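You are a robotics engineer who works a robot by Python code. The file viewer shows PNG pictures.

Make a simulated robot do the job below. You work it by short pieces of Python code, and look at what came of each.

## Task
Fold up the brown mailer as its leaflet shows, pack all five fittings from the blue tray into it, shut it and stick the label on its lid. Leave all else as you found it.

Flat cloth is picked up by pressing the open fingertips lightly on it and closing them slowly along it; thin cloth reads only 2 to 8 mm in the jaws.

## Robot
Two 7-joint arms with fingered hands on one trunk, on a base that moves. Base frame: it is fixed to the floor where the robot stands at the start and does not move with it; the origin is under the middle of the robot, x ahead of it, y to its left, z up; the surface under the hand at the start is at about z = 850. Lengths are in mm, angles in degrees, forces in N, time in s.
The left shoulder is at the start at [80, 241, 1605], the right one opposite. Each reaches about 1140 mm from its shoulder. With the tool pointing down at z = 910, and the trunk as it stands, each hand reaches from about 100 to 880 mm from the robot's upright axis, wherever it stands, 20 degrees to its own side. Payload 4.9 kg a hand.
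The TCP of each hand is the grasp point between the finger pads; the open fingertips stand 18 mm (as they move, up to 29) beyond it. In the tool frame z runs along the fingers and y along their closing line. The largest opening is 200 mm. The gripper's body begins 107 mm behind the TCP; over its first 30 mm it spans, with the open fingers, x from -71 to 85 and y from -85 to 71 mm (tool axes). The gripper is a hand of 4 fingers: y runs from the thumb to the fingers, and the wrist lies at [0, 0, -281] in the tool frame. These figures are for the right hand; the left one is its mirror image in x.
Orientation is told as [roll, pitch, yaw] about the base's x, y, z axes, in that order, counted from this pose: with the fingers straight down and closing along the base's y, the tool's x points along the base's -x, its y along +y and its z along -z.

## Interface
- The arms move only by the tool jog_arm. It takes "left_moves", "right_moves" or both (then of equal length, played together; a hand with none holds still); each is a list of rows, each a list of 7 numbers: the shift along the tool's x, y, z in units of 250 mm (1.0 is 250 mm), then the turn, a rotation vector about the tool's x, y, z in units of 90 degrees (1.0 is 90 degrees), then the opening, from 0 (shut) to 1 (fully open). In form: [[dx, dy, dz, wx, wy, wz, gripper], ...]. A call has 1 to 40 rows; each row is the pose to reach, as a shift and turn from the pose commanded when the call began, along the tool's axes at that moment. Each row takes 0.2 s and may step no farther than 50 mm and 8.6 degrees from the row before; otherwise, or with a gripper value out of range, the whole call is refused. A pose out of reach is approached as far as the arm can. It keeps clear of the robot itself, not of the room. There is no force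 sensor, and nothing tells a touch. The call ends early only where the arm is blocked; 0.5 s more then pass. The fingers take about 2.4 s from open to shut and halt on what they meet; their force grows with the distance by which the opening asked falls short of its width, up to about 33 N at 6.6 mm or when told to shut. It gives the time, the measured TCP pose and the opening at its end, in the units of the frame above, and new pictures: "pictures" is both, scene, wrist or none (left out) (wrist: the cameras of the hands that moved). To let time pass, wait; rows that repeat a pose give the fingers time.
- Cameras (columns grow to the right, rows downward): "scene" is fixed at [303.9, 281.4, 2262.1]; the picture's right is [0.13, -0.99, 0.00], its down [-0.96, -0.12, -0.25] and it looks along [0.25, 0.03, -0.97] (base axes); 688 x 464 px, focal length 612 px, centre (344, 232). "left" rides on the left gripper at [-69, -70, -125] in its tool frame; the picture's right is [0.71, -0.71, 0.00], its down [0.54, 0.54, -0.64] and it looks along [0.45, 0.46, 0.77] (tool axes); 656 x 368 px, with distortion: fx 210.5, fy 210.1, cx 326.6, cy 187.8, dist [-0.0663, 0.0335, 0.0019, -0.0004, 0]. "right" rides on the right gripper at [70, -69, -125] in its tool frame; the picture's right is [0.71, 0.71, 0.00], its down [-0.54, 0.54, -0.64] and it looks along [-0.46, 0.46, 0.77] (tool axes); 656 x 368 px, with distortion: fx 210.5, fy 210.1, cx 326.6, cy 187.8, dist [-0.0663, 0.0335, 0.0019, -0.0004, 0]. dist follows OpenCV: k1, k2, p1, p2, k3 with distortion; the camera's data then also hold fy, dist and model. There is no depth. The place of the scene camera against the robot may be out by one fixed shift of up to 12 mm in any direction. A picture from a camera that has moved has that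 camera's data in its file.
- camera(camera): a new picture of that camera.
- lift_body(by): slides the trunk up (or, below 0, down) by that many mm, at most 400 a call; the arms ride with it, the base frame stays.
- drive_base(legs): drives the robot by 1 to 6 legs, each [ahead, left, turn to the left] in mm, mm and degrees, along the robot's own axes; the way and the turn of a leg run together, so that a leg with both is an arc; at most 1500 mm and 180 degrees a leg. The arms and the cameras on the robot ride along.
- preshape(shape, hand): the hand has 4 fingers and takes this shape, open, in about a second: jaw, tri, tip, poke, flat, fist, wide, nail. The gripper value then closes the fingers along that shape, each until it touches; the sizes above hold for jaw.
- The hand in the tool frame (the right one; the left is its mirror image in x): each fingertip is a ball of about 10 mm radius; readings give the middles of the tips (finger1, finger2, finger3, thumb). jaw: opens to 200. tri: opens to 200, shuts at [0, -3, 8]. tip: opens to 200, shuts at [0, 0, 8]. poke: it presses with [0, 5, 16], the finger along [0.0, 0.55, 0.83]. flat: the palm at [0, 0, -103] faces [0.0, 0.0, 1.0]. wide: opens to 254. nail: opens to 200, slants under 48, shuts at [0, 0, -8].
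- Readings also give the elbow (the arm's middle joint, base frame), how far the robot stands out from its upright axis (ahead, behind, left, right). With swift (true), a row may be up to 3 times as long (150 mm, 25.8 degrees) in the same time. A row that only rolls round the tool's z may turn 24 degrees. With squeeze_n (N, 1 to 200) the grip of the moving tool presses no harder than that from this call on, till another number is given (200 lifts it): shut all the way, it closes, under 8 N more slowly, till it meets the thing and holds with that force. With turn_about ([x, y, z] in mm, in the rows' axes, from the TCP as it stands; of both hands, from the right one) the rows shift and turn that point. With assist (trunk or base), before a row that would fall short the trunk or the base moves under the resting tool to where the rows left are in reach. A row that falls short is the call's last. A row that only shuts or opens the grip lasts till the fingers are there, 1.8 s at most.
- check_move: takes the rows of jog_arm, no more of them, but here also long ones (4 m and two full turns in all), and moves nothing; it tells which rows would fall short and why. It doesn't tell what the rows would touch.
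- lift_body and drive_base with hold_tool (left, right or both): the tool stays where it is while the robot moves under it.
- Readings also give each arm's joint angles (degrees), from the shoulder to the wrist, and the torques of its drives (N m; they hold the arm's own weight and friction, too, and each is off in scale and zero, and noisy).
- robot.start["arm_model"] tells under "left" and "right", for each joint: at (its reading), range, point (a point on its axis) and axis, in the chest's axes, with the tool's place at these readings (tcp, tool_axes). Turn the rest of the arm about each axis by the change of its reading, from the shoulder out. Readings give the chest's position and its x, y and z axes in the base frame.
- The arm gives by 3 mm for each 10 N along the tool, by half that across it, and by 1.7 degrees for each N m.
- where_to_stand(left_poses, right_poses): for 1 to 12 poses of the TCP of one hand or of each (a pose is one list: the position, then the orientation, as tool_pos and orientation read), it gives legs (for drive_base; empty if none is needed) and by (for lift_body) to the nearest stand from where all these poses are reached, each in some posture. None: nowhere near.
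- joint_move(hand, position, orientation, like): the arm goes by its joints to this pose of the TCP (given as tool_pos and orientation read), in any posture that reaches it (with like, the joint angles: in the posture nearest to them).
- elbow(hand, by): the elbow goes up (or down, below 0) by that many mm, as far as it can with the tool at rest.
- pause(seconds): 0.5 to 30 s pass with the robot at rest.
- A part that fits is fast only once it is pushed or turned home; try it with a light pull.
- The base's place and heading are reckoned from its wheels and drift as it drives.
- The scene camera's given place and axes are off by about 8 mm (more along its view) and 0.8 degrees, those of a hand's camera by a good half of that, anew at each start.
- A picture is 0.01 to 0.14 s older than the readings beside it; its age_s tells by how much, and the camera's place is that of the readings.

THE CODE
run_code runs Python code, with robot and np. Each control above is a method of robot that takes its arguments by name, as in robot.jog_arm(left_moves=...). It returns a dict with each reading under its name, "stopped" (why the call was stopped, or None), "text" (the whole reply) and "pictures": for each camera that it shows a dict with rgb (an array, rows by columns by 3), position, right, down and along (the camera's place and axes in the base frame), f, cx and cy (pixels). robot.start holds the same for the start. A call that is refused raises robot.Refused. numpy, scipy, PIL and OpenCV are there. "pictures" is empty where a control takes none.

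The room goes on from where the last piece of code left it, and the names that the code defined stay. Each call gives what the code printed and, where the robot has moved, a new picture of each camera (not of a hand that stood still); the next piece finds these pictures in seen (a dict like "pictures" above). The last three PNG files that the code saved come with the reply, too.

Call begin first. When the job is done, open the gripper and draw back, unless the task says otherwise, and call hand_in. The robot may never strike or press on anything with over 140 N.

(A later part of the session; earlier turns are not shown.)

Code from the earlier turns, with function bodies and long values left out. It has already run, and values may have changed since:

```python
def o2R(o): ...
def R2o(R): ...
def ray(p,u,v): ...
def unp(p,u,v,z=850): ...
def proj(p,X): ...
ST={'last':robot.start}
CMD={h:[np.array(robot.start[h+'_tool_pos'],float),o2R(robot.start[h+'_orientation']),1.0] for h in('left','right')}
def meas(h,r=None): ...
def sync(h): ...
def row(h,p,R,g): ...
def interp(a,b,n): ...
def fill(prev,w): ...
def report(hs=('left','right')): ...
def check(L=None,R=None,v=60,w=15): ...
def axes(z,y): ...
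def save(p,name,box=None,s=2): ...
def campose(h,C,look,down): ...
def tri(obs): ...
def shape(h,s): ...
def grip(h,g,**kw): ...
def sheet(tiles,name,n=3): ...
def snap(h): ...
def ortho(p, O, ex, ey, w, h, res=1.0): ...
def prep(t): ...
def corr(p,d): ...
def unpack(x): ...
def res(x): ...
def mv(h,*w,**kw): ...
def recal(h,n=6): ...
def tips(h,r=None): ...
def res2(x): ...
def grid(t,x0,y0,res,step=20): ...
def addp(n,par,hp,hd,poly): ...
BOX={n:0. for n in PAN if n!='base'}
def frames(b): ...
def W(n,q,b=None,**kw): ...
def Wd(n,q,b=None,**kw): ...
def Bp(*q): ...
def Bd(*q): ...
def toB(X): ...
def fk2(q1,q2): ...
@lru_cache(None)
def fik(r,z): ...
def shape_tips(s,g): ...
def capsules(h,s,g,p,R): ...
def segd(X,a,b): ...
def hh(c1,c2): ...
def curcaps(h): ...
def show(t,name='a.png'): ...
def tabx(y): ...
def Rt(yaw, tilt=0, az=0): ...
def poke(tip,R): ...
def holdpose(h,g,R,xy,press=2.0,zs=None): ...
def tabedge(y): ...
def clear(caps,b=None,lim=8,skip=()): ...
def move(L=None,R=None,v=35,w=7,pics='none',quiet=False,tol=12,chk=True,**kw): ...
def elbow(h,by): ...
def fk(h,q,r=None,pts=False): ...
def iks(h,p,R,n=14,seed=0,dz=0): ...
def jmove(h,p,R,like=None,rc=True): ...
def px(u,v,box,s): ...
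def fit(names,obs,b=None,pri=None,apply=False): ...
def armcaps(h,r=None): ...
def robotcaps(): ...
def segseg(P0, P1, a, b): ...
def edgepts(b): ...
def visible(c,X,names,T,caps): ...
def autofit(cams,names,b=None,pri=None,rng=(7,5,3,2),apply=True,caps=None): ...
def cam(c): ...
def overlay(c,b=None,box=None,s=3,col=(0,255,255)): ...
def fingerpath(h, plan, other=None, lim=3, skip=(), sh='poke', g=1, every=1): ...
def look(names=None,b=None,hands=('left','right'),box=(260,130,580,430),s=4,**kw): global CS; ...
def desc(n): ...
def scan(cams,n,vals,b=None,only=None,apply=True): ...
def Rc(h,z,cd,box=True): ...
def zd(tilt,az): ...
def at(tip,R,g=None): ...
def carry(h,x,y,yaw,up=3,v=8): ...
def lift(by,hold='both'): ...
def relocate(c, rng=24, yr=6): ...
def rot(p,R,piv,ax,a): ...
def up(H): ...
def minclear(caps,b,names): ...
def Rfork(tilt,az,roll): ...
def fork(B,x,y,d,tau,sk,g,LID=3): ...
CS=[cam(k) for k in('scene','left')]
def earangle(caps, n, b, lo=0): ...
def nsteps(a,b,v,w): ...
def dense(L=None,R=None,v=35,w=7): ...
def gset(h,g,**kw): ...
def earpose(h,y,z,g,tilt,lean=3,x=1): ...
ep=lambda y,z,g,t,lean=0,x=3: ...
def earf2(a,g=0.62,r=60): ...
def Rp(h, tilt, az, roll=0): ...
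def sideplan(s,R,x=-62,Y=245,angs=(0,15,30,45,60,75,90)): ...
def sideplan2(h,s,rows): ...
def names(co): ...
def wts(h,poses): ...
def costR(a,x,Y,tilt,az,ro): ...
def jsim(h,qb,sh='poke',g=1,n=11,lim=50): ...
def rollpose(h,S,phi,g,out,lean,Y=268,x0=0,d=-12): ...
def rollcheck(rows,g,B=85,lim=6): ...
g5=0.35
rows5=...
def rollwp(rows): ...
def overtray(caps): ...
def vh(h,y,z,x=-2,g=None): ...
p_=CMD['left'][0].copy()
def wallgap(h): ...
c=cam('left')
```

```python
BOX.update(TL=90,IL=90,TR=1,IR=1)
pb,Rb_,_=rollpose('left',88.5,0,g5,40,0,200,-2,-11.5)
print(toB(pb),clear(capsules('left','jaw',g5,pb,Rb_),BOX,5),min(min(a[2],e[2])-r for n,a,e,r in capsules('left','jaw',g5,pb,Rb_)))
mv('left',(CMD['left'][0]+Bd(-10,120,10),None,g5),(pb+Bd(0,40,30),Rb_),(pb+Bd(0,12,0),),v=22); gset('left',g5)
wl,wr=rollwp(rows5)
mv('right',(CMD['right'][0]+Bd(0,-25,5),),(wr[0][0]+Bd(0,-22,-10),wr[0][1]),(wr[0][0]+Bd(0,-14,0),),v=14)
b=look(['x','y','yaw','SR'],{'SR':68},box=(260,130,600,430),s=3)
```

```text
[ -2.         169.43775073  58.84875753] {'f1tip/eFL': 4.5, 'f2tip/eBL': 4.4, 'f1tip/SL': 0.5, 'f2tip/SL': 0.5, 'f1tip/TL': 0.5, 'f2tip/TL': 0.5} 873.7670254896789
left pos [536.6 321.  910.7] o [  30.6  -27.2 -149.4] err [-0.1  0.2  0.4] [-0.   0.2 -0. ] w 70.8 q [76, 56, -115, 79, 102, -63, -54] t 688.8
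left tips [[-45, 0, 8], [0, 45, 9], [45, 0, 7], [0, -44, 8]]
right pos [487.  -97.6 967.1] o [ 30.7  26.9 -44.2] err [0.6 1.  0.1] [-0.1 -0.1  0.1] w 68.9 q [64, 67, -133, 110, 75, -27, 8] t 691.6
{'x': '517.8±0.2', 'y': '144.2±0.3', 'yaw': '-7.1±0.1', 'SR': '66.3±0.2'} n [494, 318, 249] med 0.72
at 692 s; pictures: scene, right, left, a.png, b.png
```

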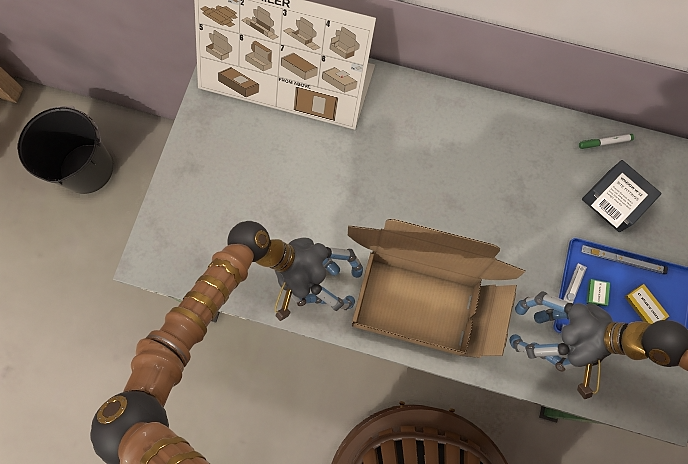

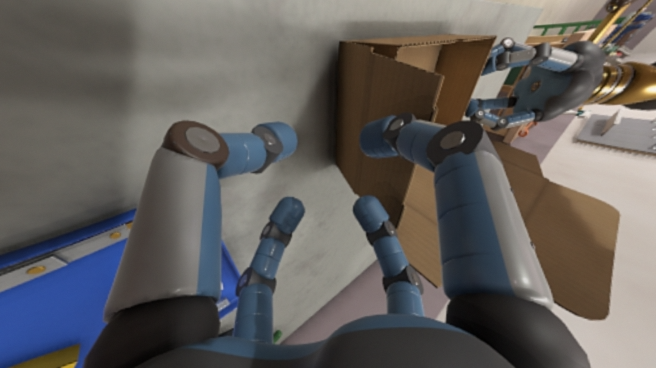

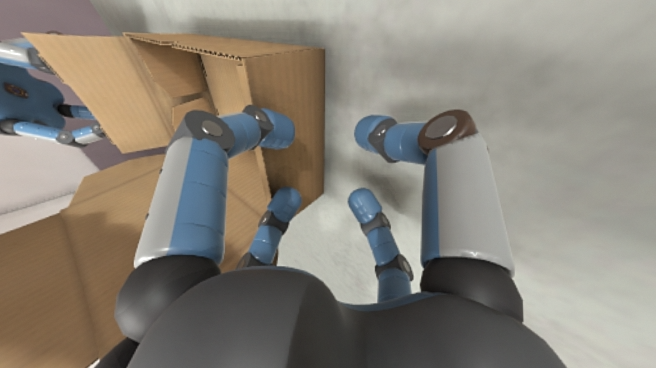

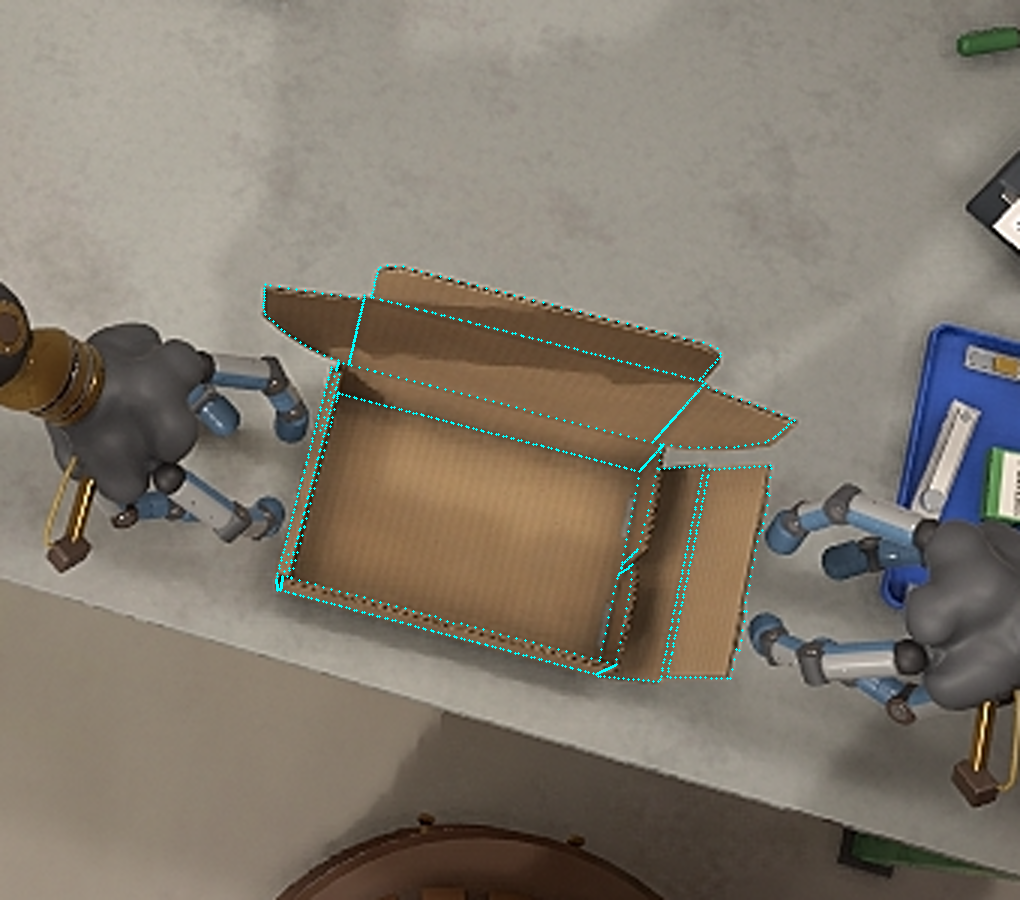

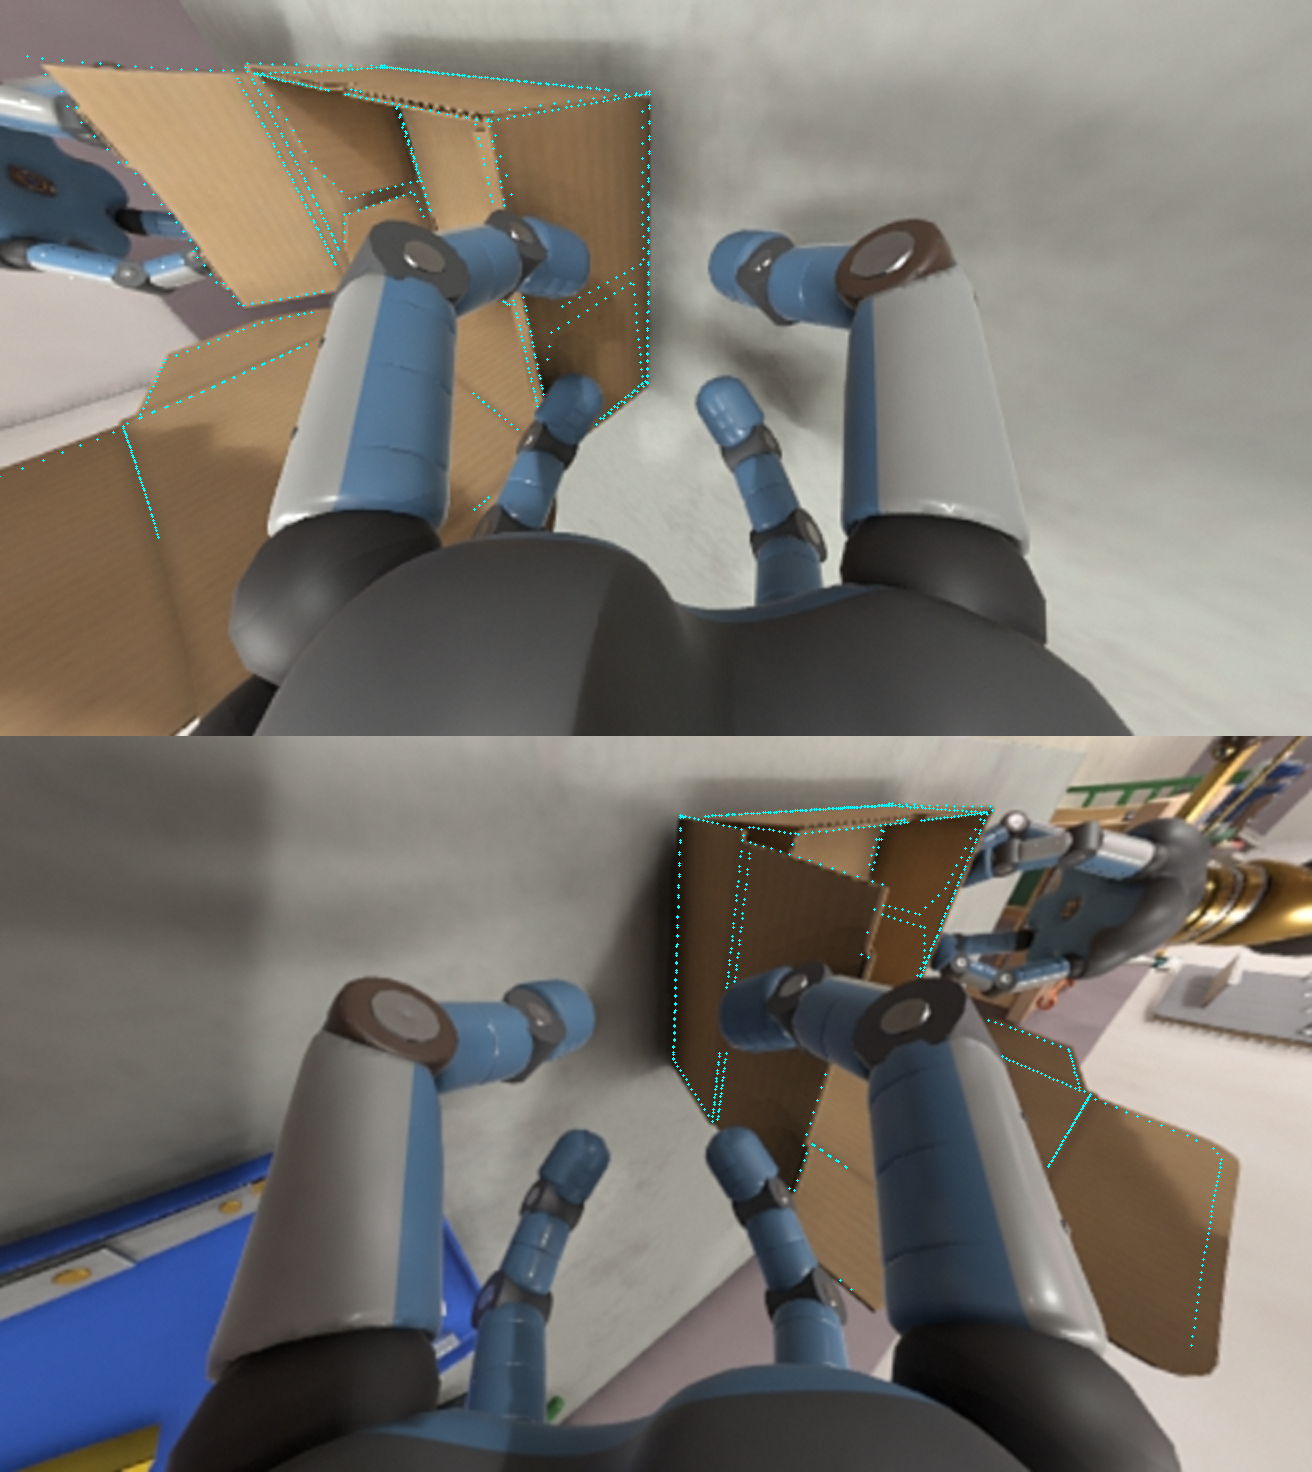

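```python
pb,Rb_,_=rollpose('left',88.5,0,g5,40,0,200,-2,-12)
wl,wr=rollwp(rows5)
move(L=[(pb,Rb_)],R=wr[:1],v=6)
mv('right',*wr[1:5],v=7)
mv('right',*wr[5:],v=6)
b=look(['x','y','yaw','TR','IR','B'],{'SR':90,'TR':50,'IR':40},box=(260,130,600,430),s=3)
save(CS[2],'c.png',(200,0,460,260),4); print(toB(meas('right')[0]))
```

```text
left pos [538.1 313.4 910.4] o [  30.6  -27.  -149.4] err [1.3 0.4 0.1] [0.1 0.  0.2] w 70.8 q [76, 56, -115, 80, 102, -62, -53] t 692.6
right pos [488.1 -82.2 966.5] o [ 30.7  26.9 -44.2] err [ 0.3 -1.4 -0.5] [-0.1 -0.1  0.3] w 68.9 q [63, 66, -132, 110, 72, -27, 12] t 692.6
right pos [501.6  18.8 991.5] o [  8.5   8.3 -51.6] err [ 1.3 -0.5  1. ] [-0.1 -0.1 -0.1] w 69.1 q [35, 63, -116, 110, 54, -66, 48] t 696.7
right pos [504.   43.1 953.5] o [ -0.1   0.3 -51.9] err [0.9 0.7 0.6] [0.2 0.3 0.2] w 69.1 q [22, 62, -114, 99, 57, -74, 50] t 699.2
{'x': '518.5±0.2', 'y': '146.7±0.3', 'yaw': '-6.3±0.1', 'TR': '-12.0±5.2', 'IR': '109.2±5.2', 'B': '85.3±0.1'} n [314, 275, 218] med 0.67
[  -3.16339418 -104.54609166  102.        ]
at 699 s; pictures: scene, right, left, a.png, b.png, c.png
```

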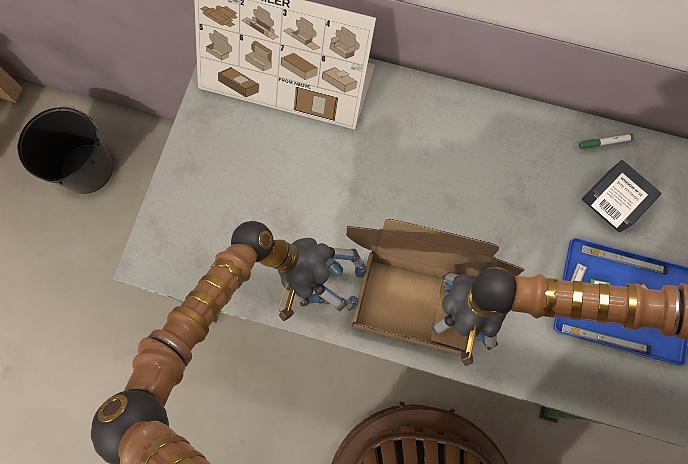

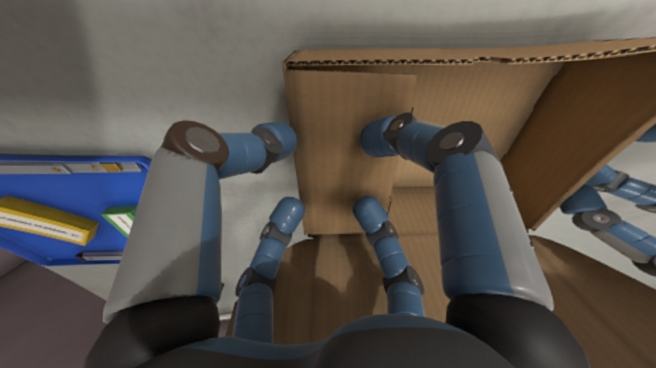

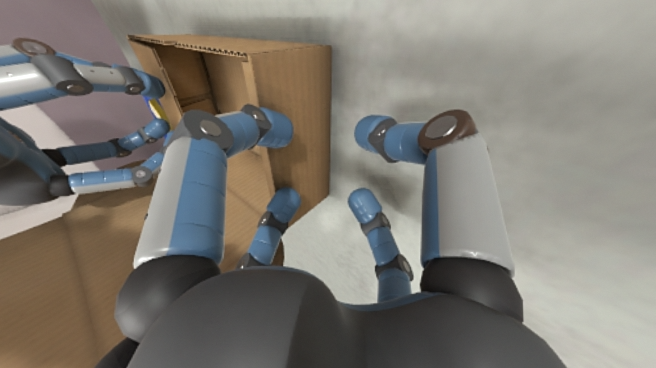

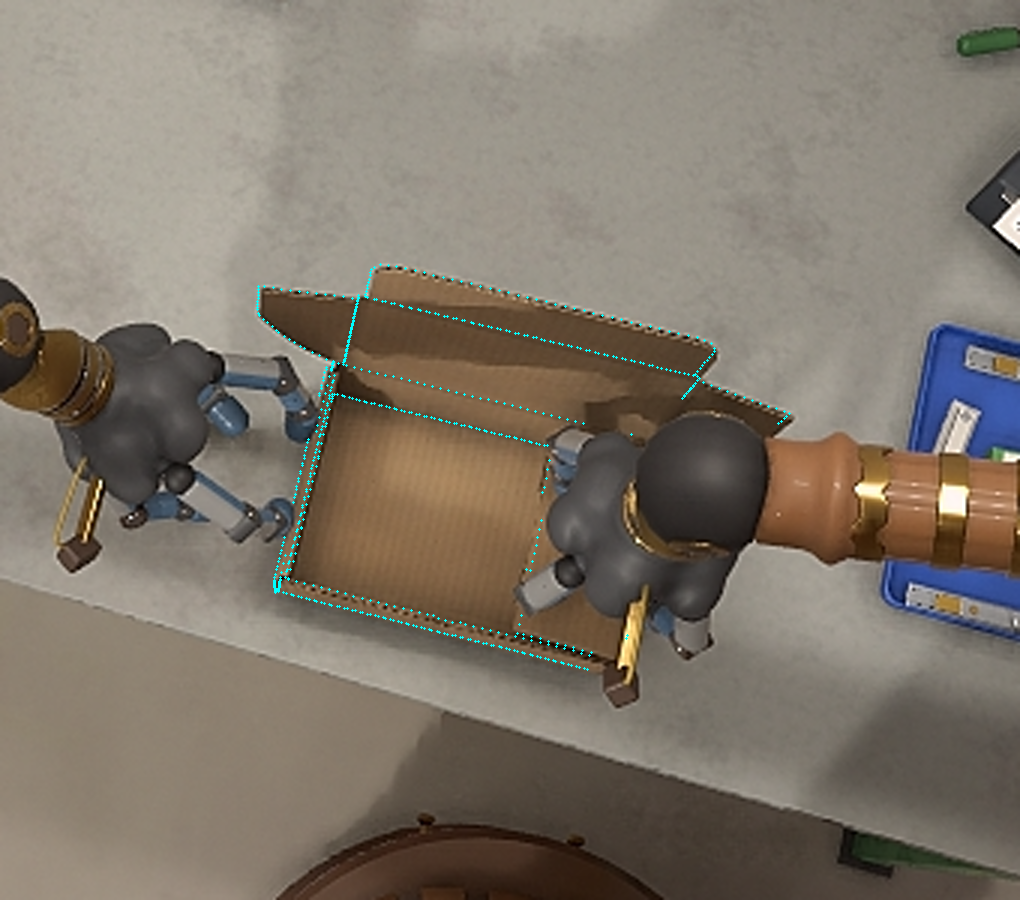

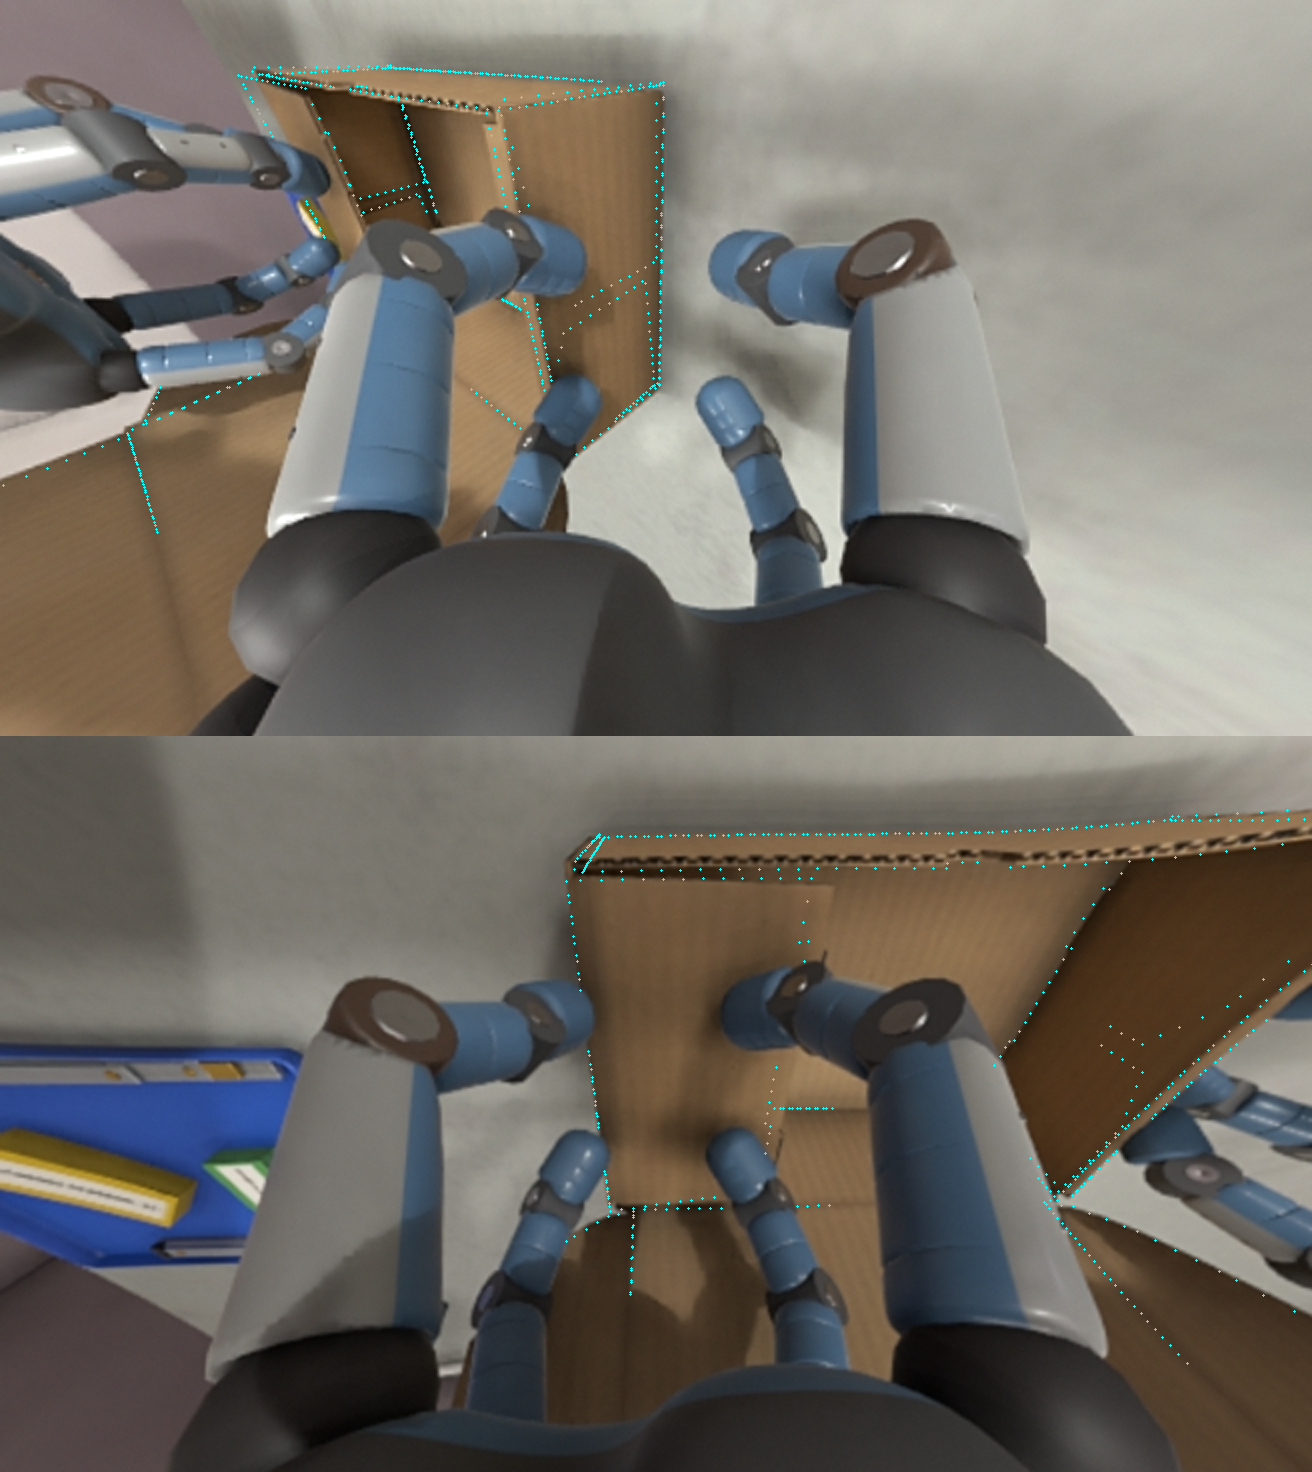

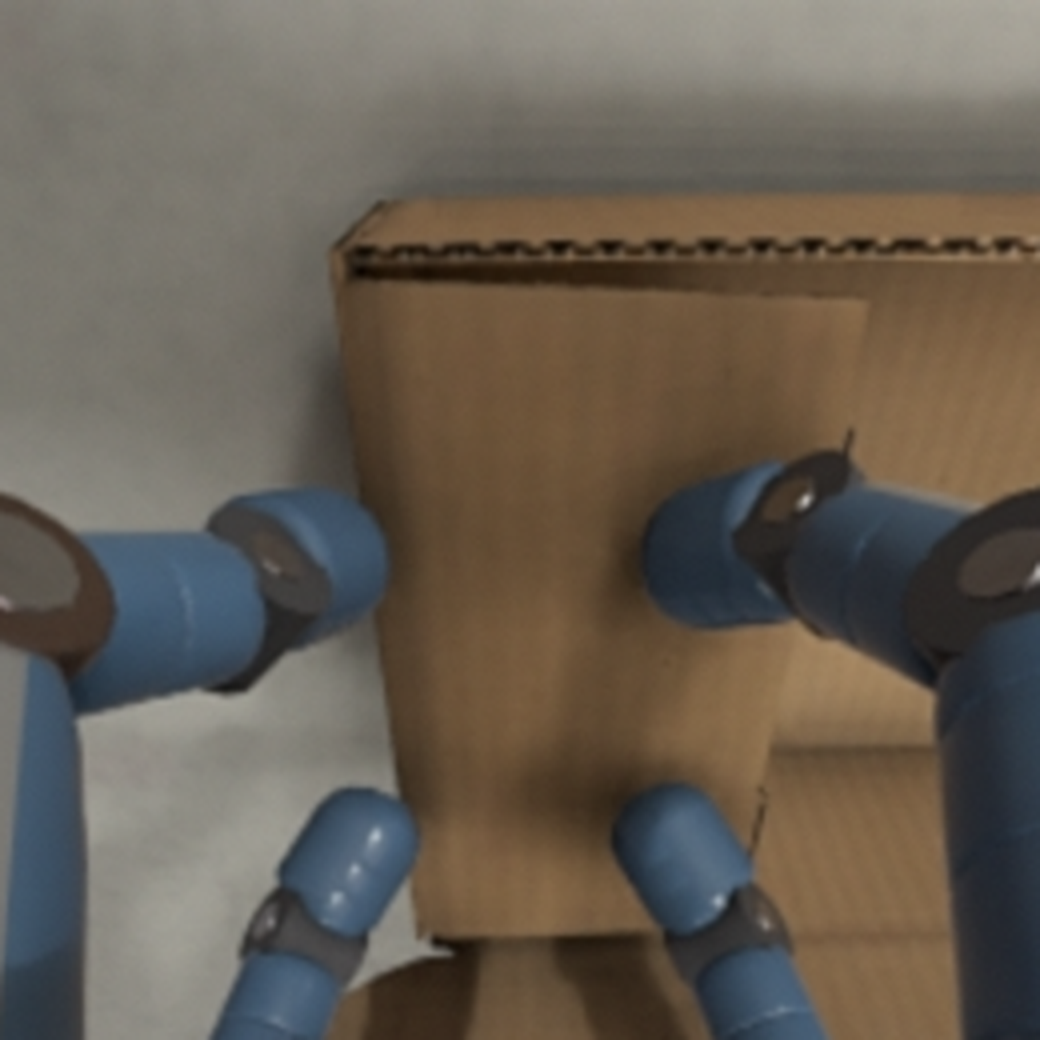

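```python
BOX.update(TR=60,IR=30)
mv('right',vh('right',109.5,90),vh('right',109.5,72),vh('right',109,55),v=5)
mv('right',(CMD['right'][0]+[0,0,-24],),v=5)
mv('left',(CMD['left'][0]+Bd(0,25,6),),v=10)
p_=CMD['right'][0].copy()
mv('right',(p_+Bd(0,-6,0),None,0.25),(p_+Bd(0,-12,0),None,0.15),(p_+Bd(0,-17,0),None,0.05),(None,None,0),(None,None,0),v=8,squeeze_n=20)
wallgap('right')
gset('right',0,squeeze_n=200); wallgap('right')
ST['last']=robot.pause(seconds=1.5); wallgap('right')
c=cam('right'); save(c,'c.png',(200,0,460,260),4)
```

```text
STOPPED: None ['right']
right pos [512.6  35.7 939. ] o [  1.   -4.2 -51.8] err [ 7.9 -2.8 24.5] [-2.7 -3.4 -0.5] w 70.6 q [20, 61, -114, 98, 53, -75, 52] t 701.7
Traceback (most recent call last):
  File "code111", line 2, in <module>
    mv('right',vh('right',109.5,90),vh('right',109.5,72),vh('right',109,55),v=5)
    ~~^^^^^^^^^^^^^^^^^^^^^^^^^^^^^^^^^^^^^^^^^^^^^^^^^^^^^^^^^^^^^^^^^^^^^^^^^^
  File "code13", line 2, in mv
    def mv(h,*w,**kw): return move(**{h[0].upper():list(w)},**kw)
                              ~~~~^^^^^^^^^^^^^^^^^^^^^^^^^^^^^^^
  File "code20", line 17, in move
    raise RuntimeError('stopped')
RuntimeError: stopped
at 702 s; pictures: scene, right
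```

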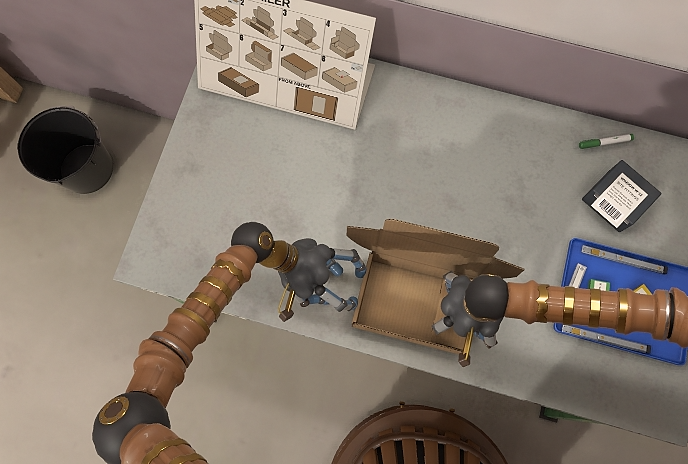

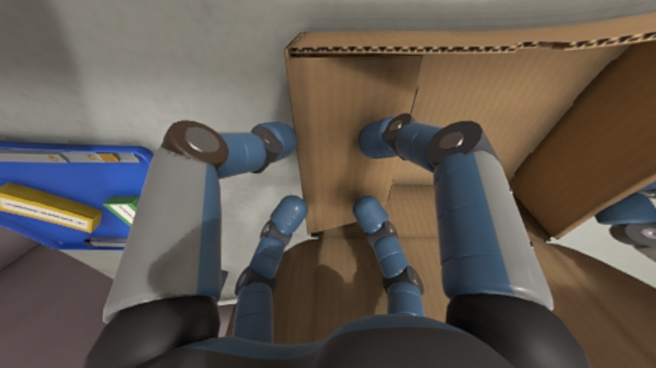

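```python
cB=[cam('scene'),cam('left'),cam('right')]; wallgap('right'); print(ST['last']['right_fingertips'],ST['last']['right_joint torques'])
p_,R_,_=vh('right',109,55); CMD['right'][0]=p_; CMD['right'][1]=R_
r_=robot.jog_arm(right_moves=[row('right',p_+[0,0,dz],R_,g5) for dz in (12,24,33,35)],pictures='none'); ST['last']=r_; CMD['right'][0]=p_+[0,0,35]; report(['right'])
save(cB[2],'a.png',(200,0,460,300),4); save(cB[1],'b.png',(60,0,320,260),4); save(cam('right'),'c.png',(200,0,460,300),4)
```

```text
[[38.2, -79.2, 80.9], [-23.3, -81.0, 75.9], [32.0, -137.9, 87.1], [-25.4, -142.1, 78.9]] thick 39.9
[[42.8, -0.2, 8.5], [0.7, 45.0, 7.4], [-37.2, -0.5, 3.1], [0.5, -44.5, 7.8]] [-0.62, 1.28, -6.03, -2.24, 2.36, 4.0, -0.05]
right pos [505.7  38.5 949.6] o [ -0.3  -0.3 -51.4] err [ 1.  -0.   0.1] [-0.4  0.  -0.1] w 69.9 q [22, 62, -114, 99, 57, -74, 49] t 703.1
at 703 s; pictures: scene, right, a.png, b.png, c.png
```

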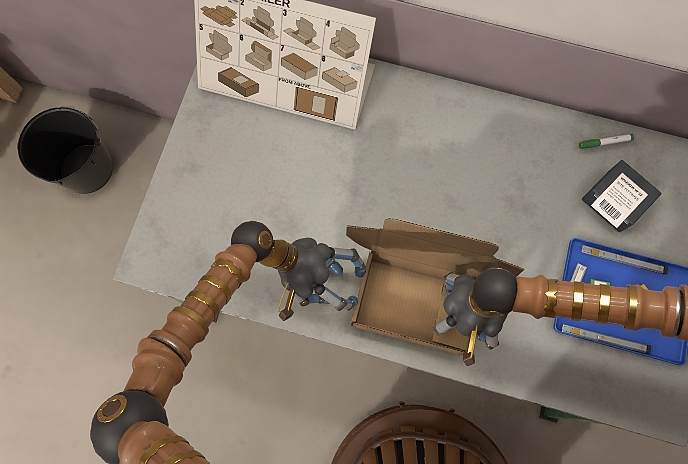

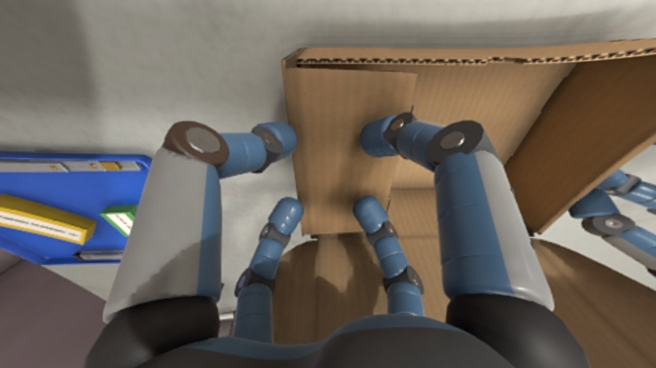

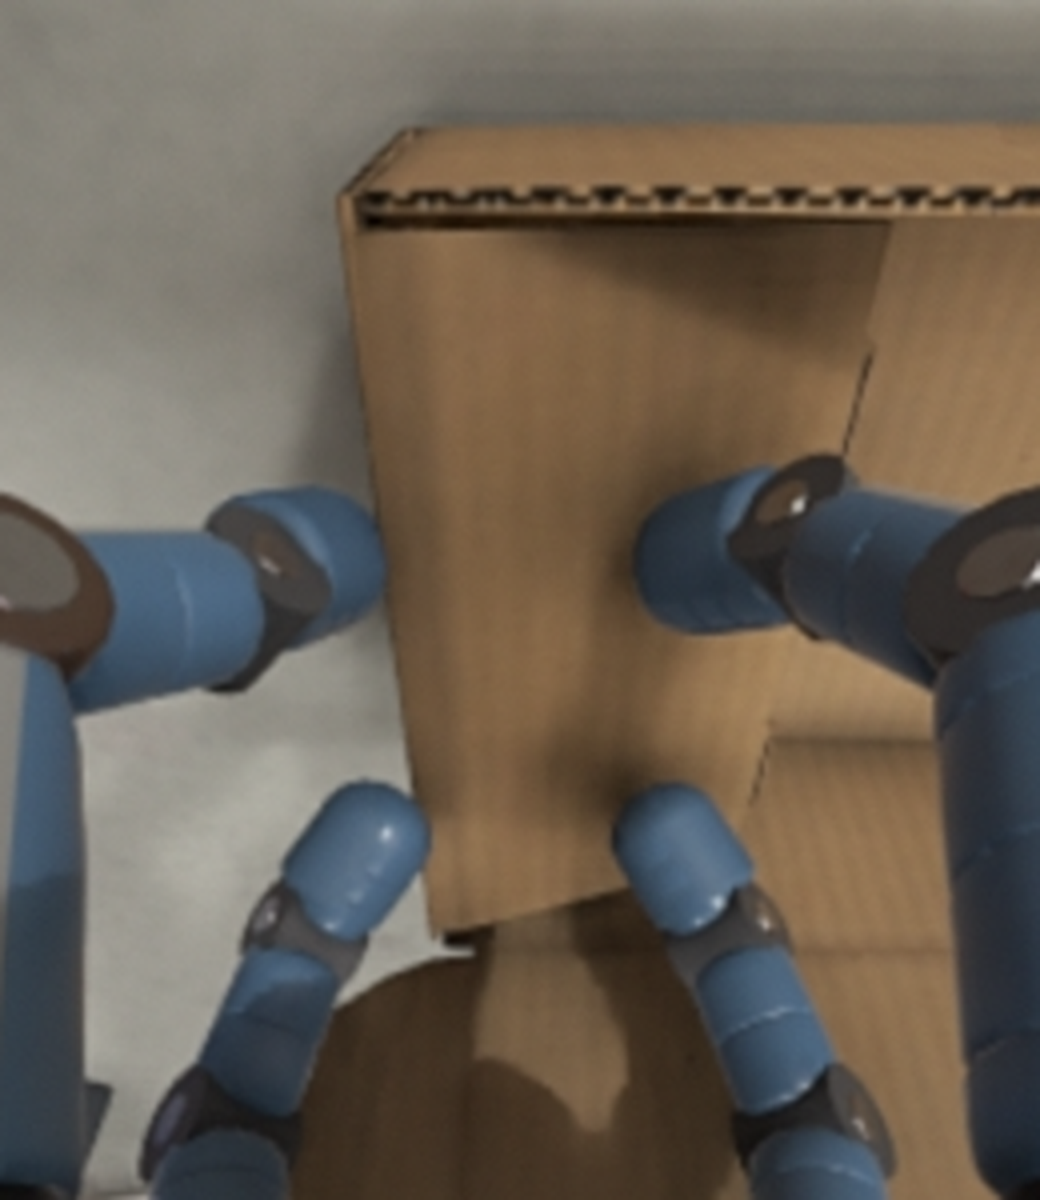

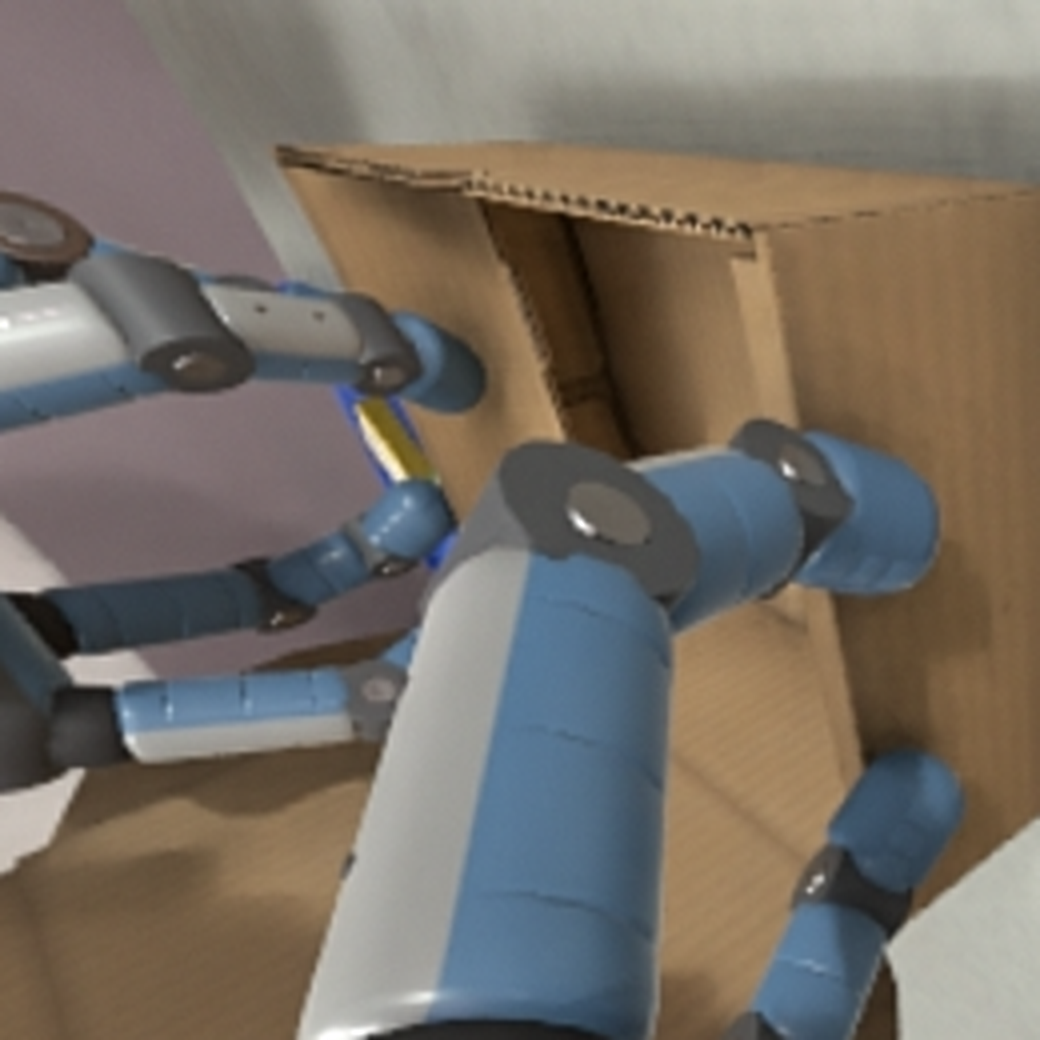

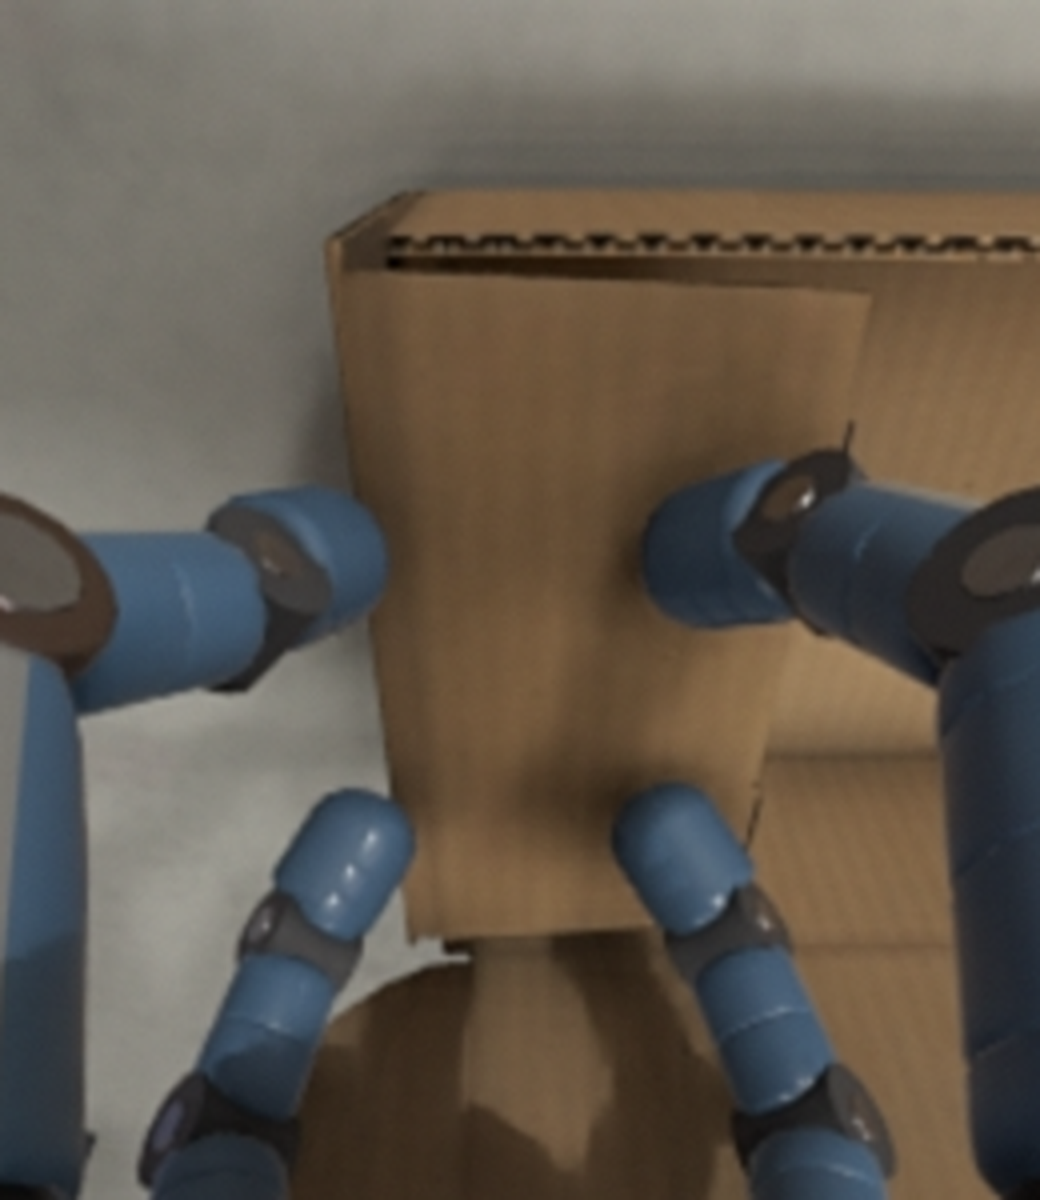

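```python
def creep(h,goal,step=5,lim=4.5,R=None,v=5):
    p0=CMD[h][0].copy(); goal=np.array(goal,float); n=int(np.ceil(np.linalg.norm(goal-p0)/step)); e0=meas(h)[0]-p0
    for i in range(1,n+1):
        mv(h,(p0+(goal-p0)*i/n,R),quiet=True,v=v,tol=60); e=meas(h)[0]-CMD[h][0]-e0
        if np.linalg.norm(e)>lim: print('CONTACT at step',i,'/',n,e.round(1)); report([h]); return False
    report([h]); return True
gset('right',0.42); gset('right',0.42); wallgap('right')
ok=creep('right',vh('right',109.5,68)[0]); wallgap('right')
save(cam('right'),'c.png',(200,0,460,300),4)
```

```text
right tips [[52, 0, 8], [0, 51, 8], [-52, 0, 8], [1, -52, 9]]
right tips [[52, 0, 8], [0, 51, 8], [-52, 0, 8], [1, -52, 9]]
[[-37.8, -71.6, 87.7], [34.9, -72.6, 88.0], [-38.5, -145.3, 87.4], [35.3, -146.0, 87.7]] thick 53.5
CONTACT at step 4 / 5 [-0.4 -0.6  5.1]
right pos [505.4  37.5 935. ] o [ -0.1   0.1 -51.4] err [ 0.8 -0.6  3.1] [ 0.   0.1 -0.1] w 84.5 q [22, 61, -114, 97, 56, -73, 48] t 707.5
[[-37.0, -73.7, 76.3], [36.5, -74.6, 75.5], [-37.6, -147.1, 75.5], [35.5, -147.8, 75.2]] thick 53.3
at 707 s; pictures: scene, right, c.png
```

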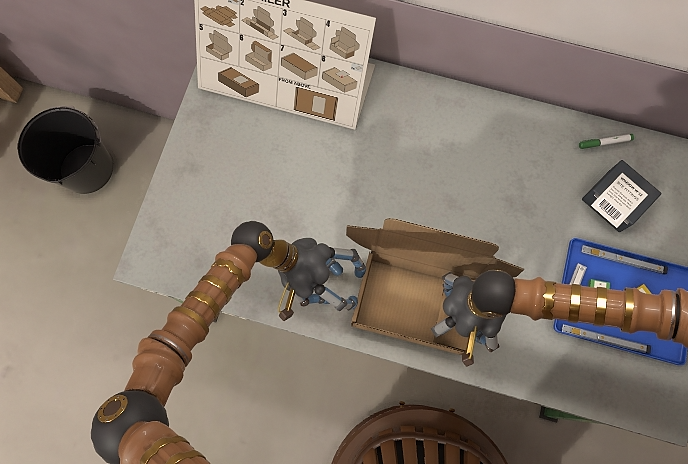

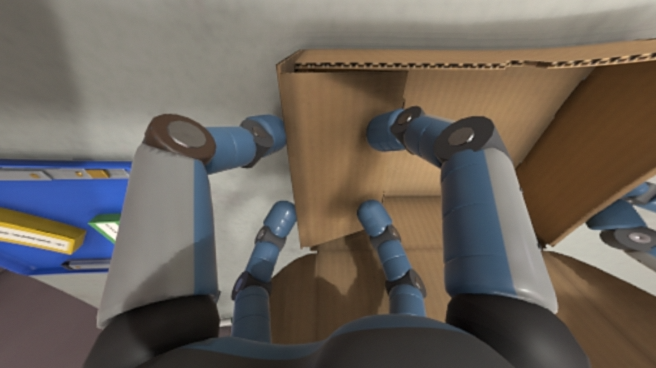

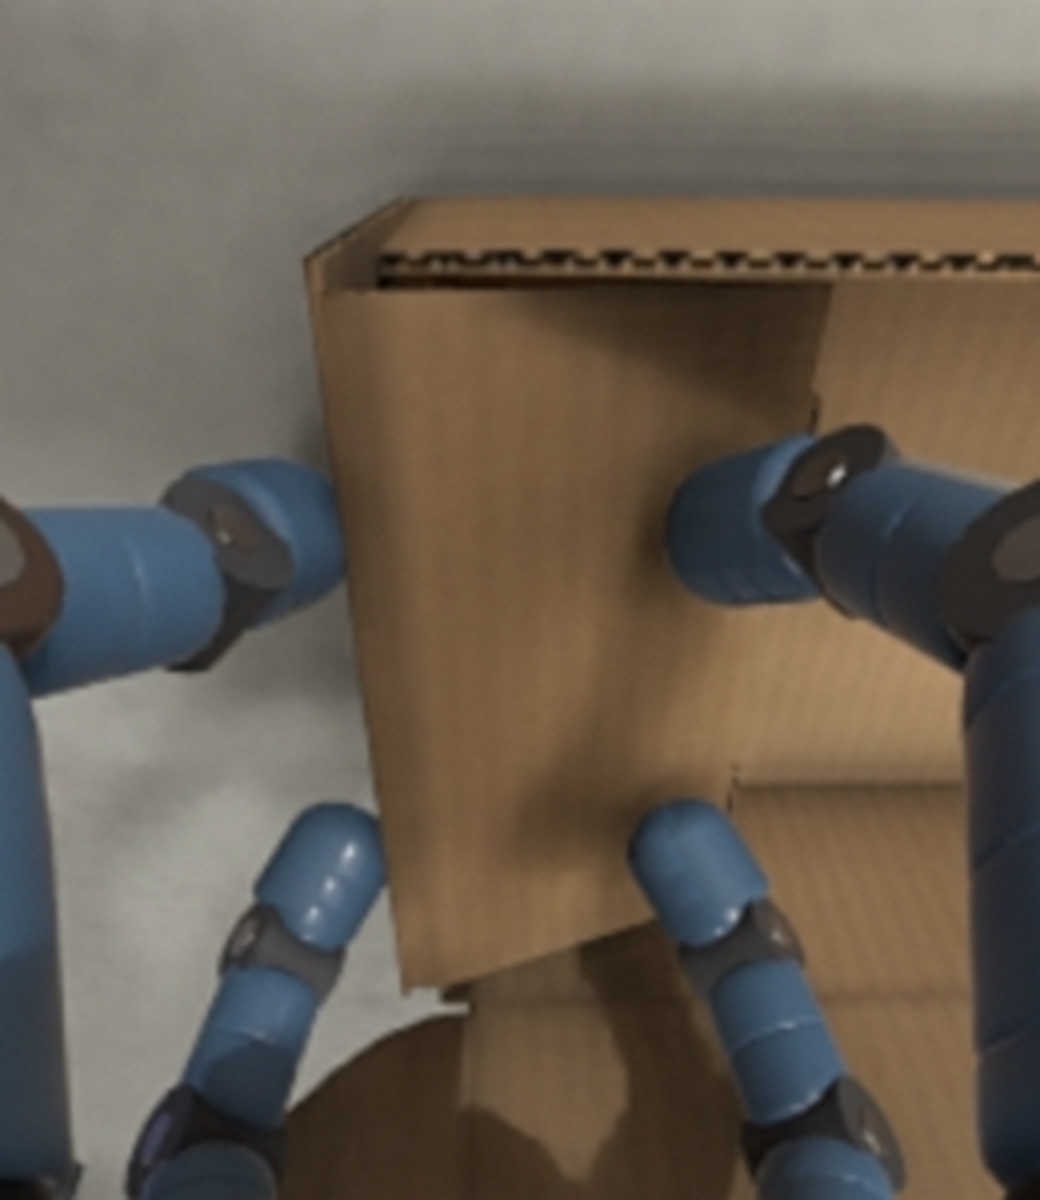

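```python
ok=creep('right',CMD['right'][0]+Bd(0,8,2),step=3,lim=6); wallgap('right')
save(cam('right'),'a.png',(200,0,460,300),4)
if ok:
    ok=creep('right',CMD['right'][0]+[0,0,-24],step=4,lim=5); wallgap('right')
save(cam('right'),'c.png',(200,0,460,300),4)
```

```text
right pos [505.   44.6 934.5] o [ -0.3   0.  -51.3] err [-0.5 -1.5  0.6] [-0.2  0.2 -0. ] w 82.5 q [21, 61, -114, 97, 56, -73, 49] t 710.1
[[-39.0, -66.6, 73.5], [34.9, -66.7, 74.6], [-38.9, -139.3, 74.8], [33.3, -139.8, 74.4]] thick 52.9
right pos [506.9  44.7 911.6] o [ -0.2  -0.1 -51.4] err [ 1.4 -1.4  1.7] [-0.2  0.1 -0.1] w 83.6 q [20, 59, -115, 94, 55, -71, 48] t 714.1
[[-37.6, -65.1, 52.5], [36.7, -66.3, 52.1], [-37.5, -139.0, 52.5], [36.5, -139.8, 51.0]] thick 53.7
at 714 s; pictures: scene, right, a.png, c.png
```

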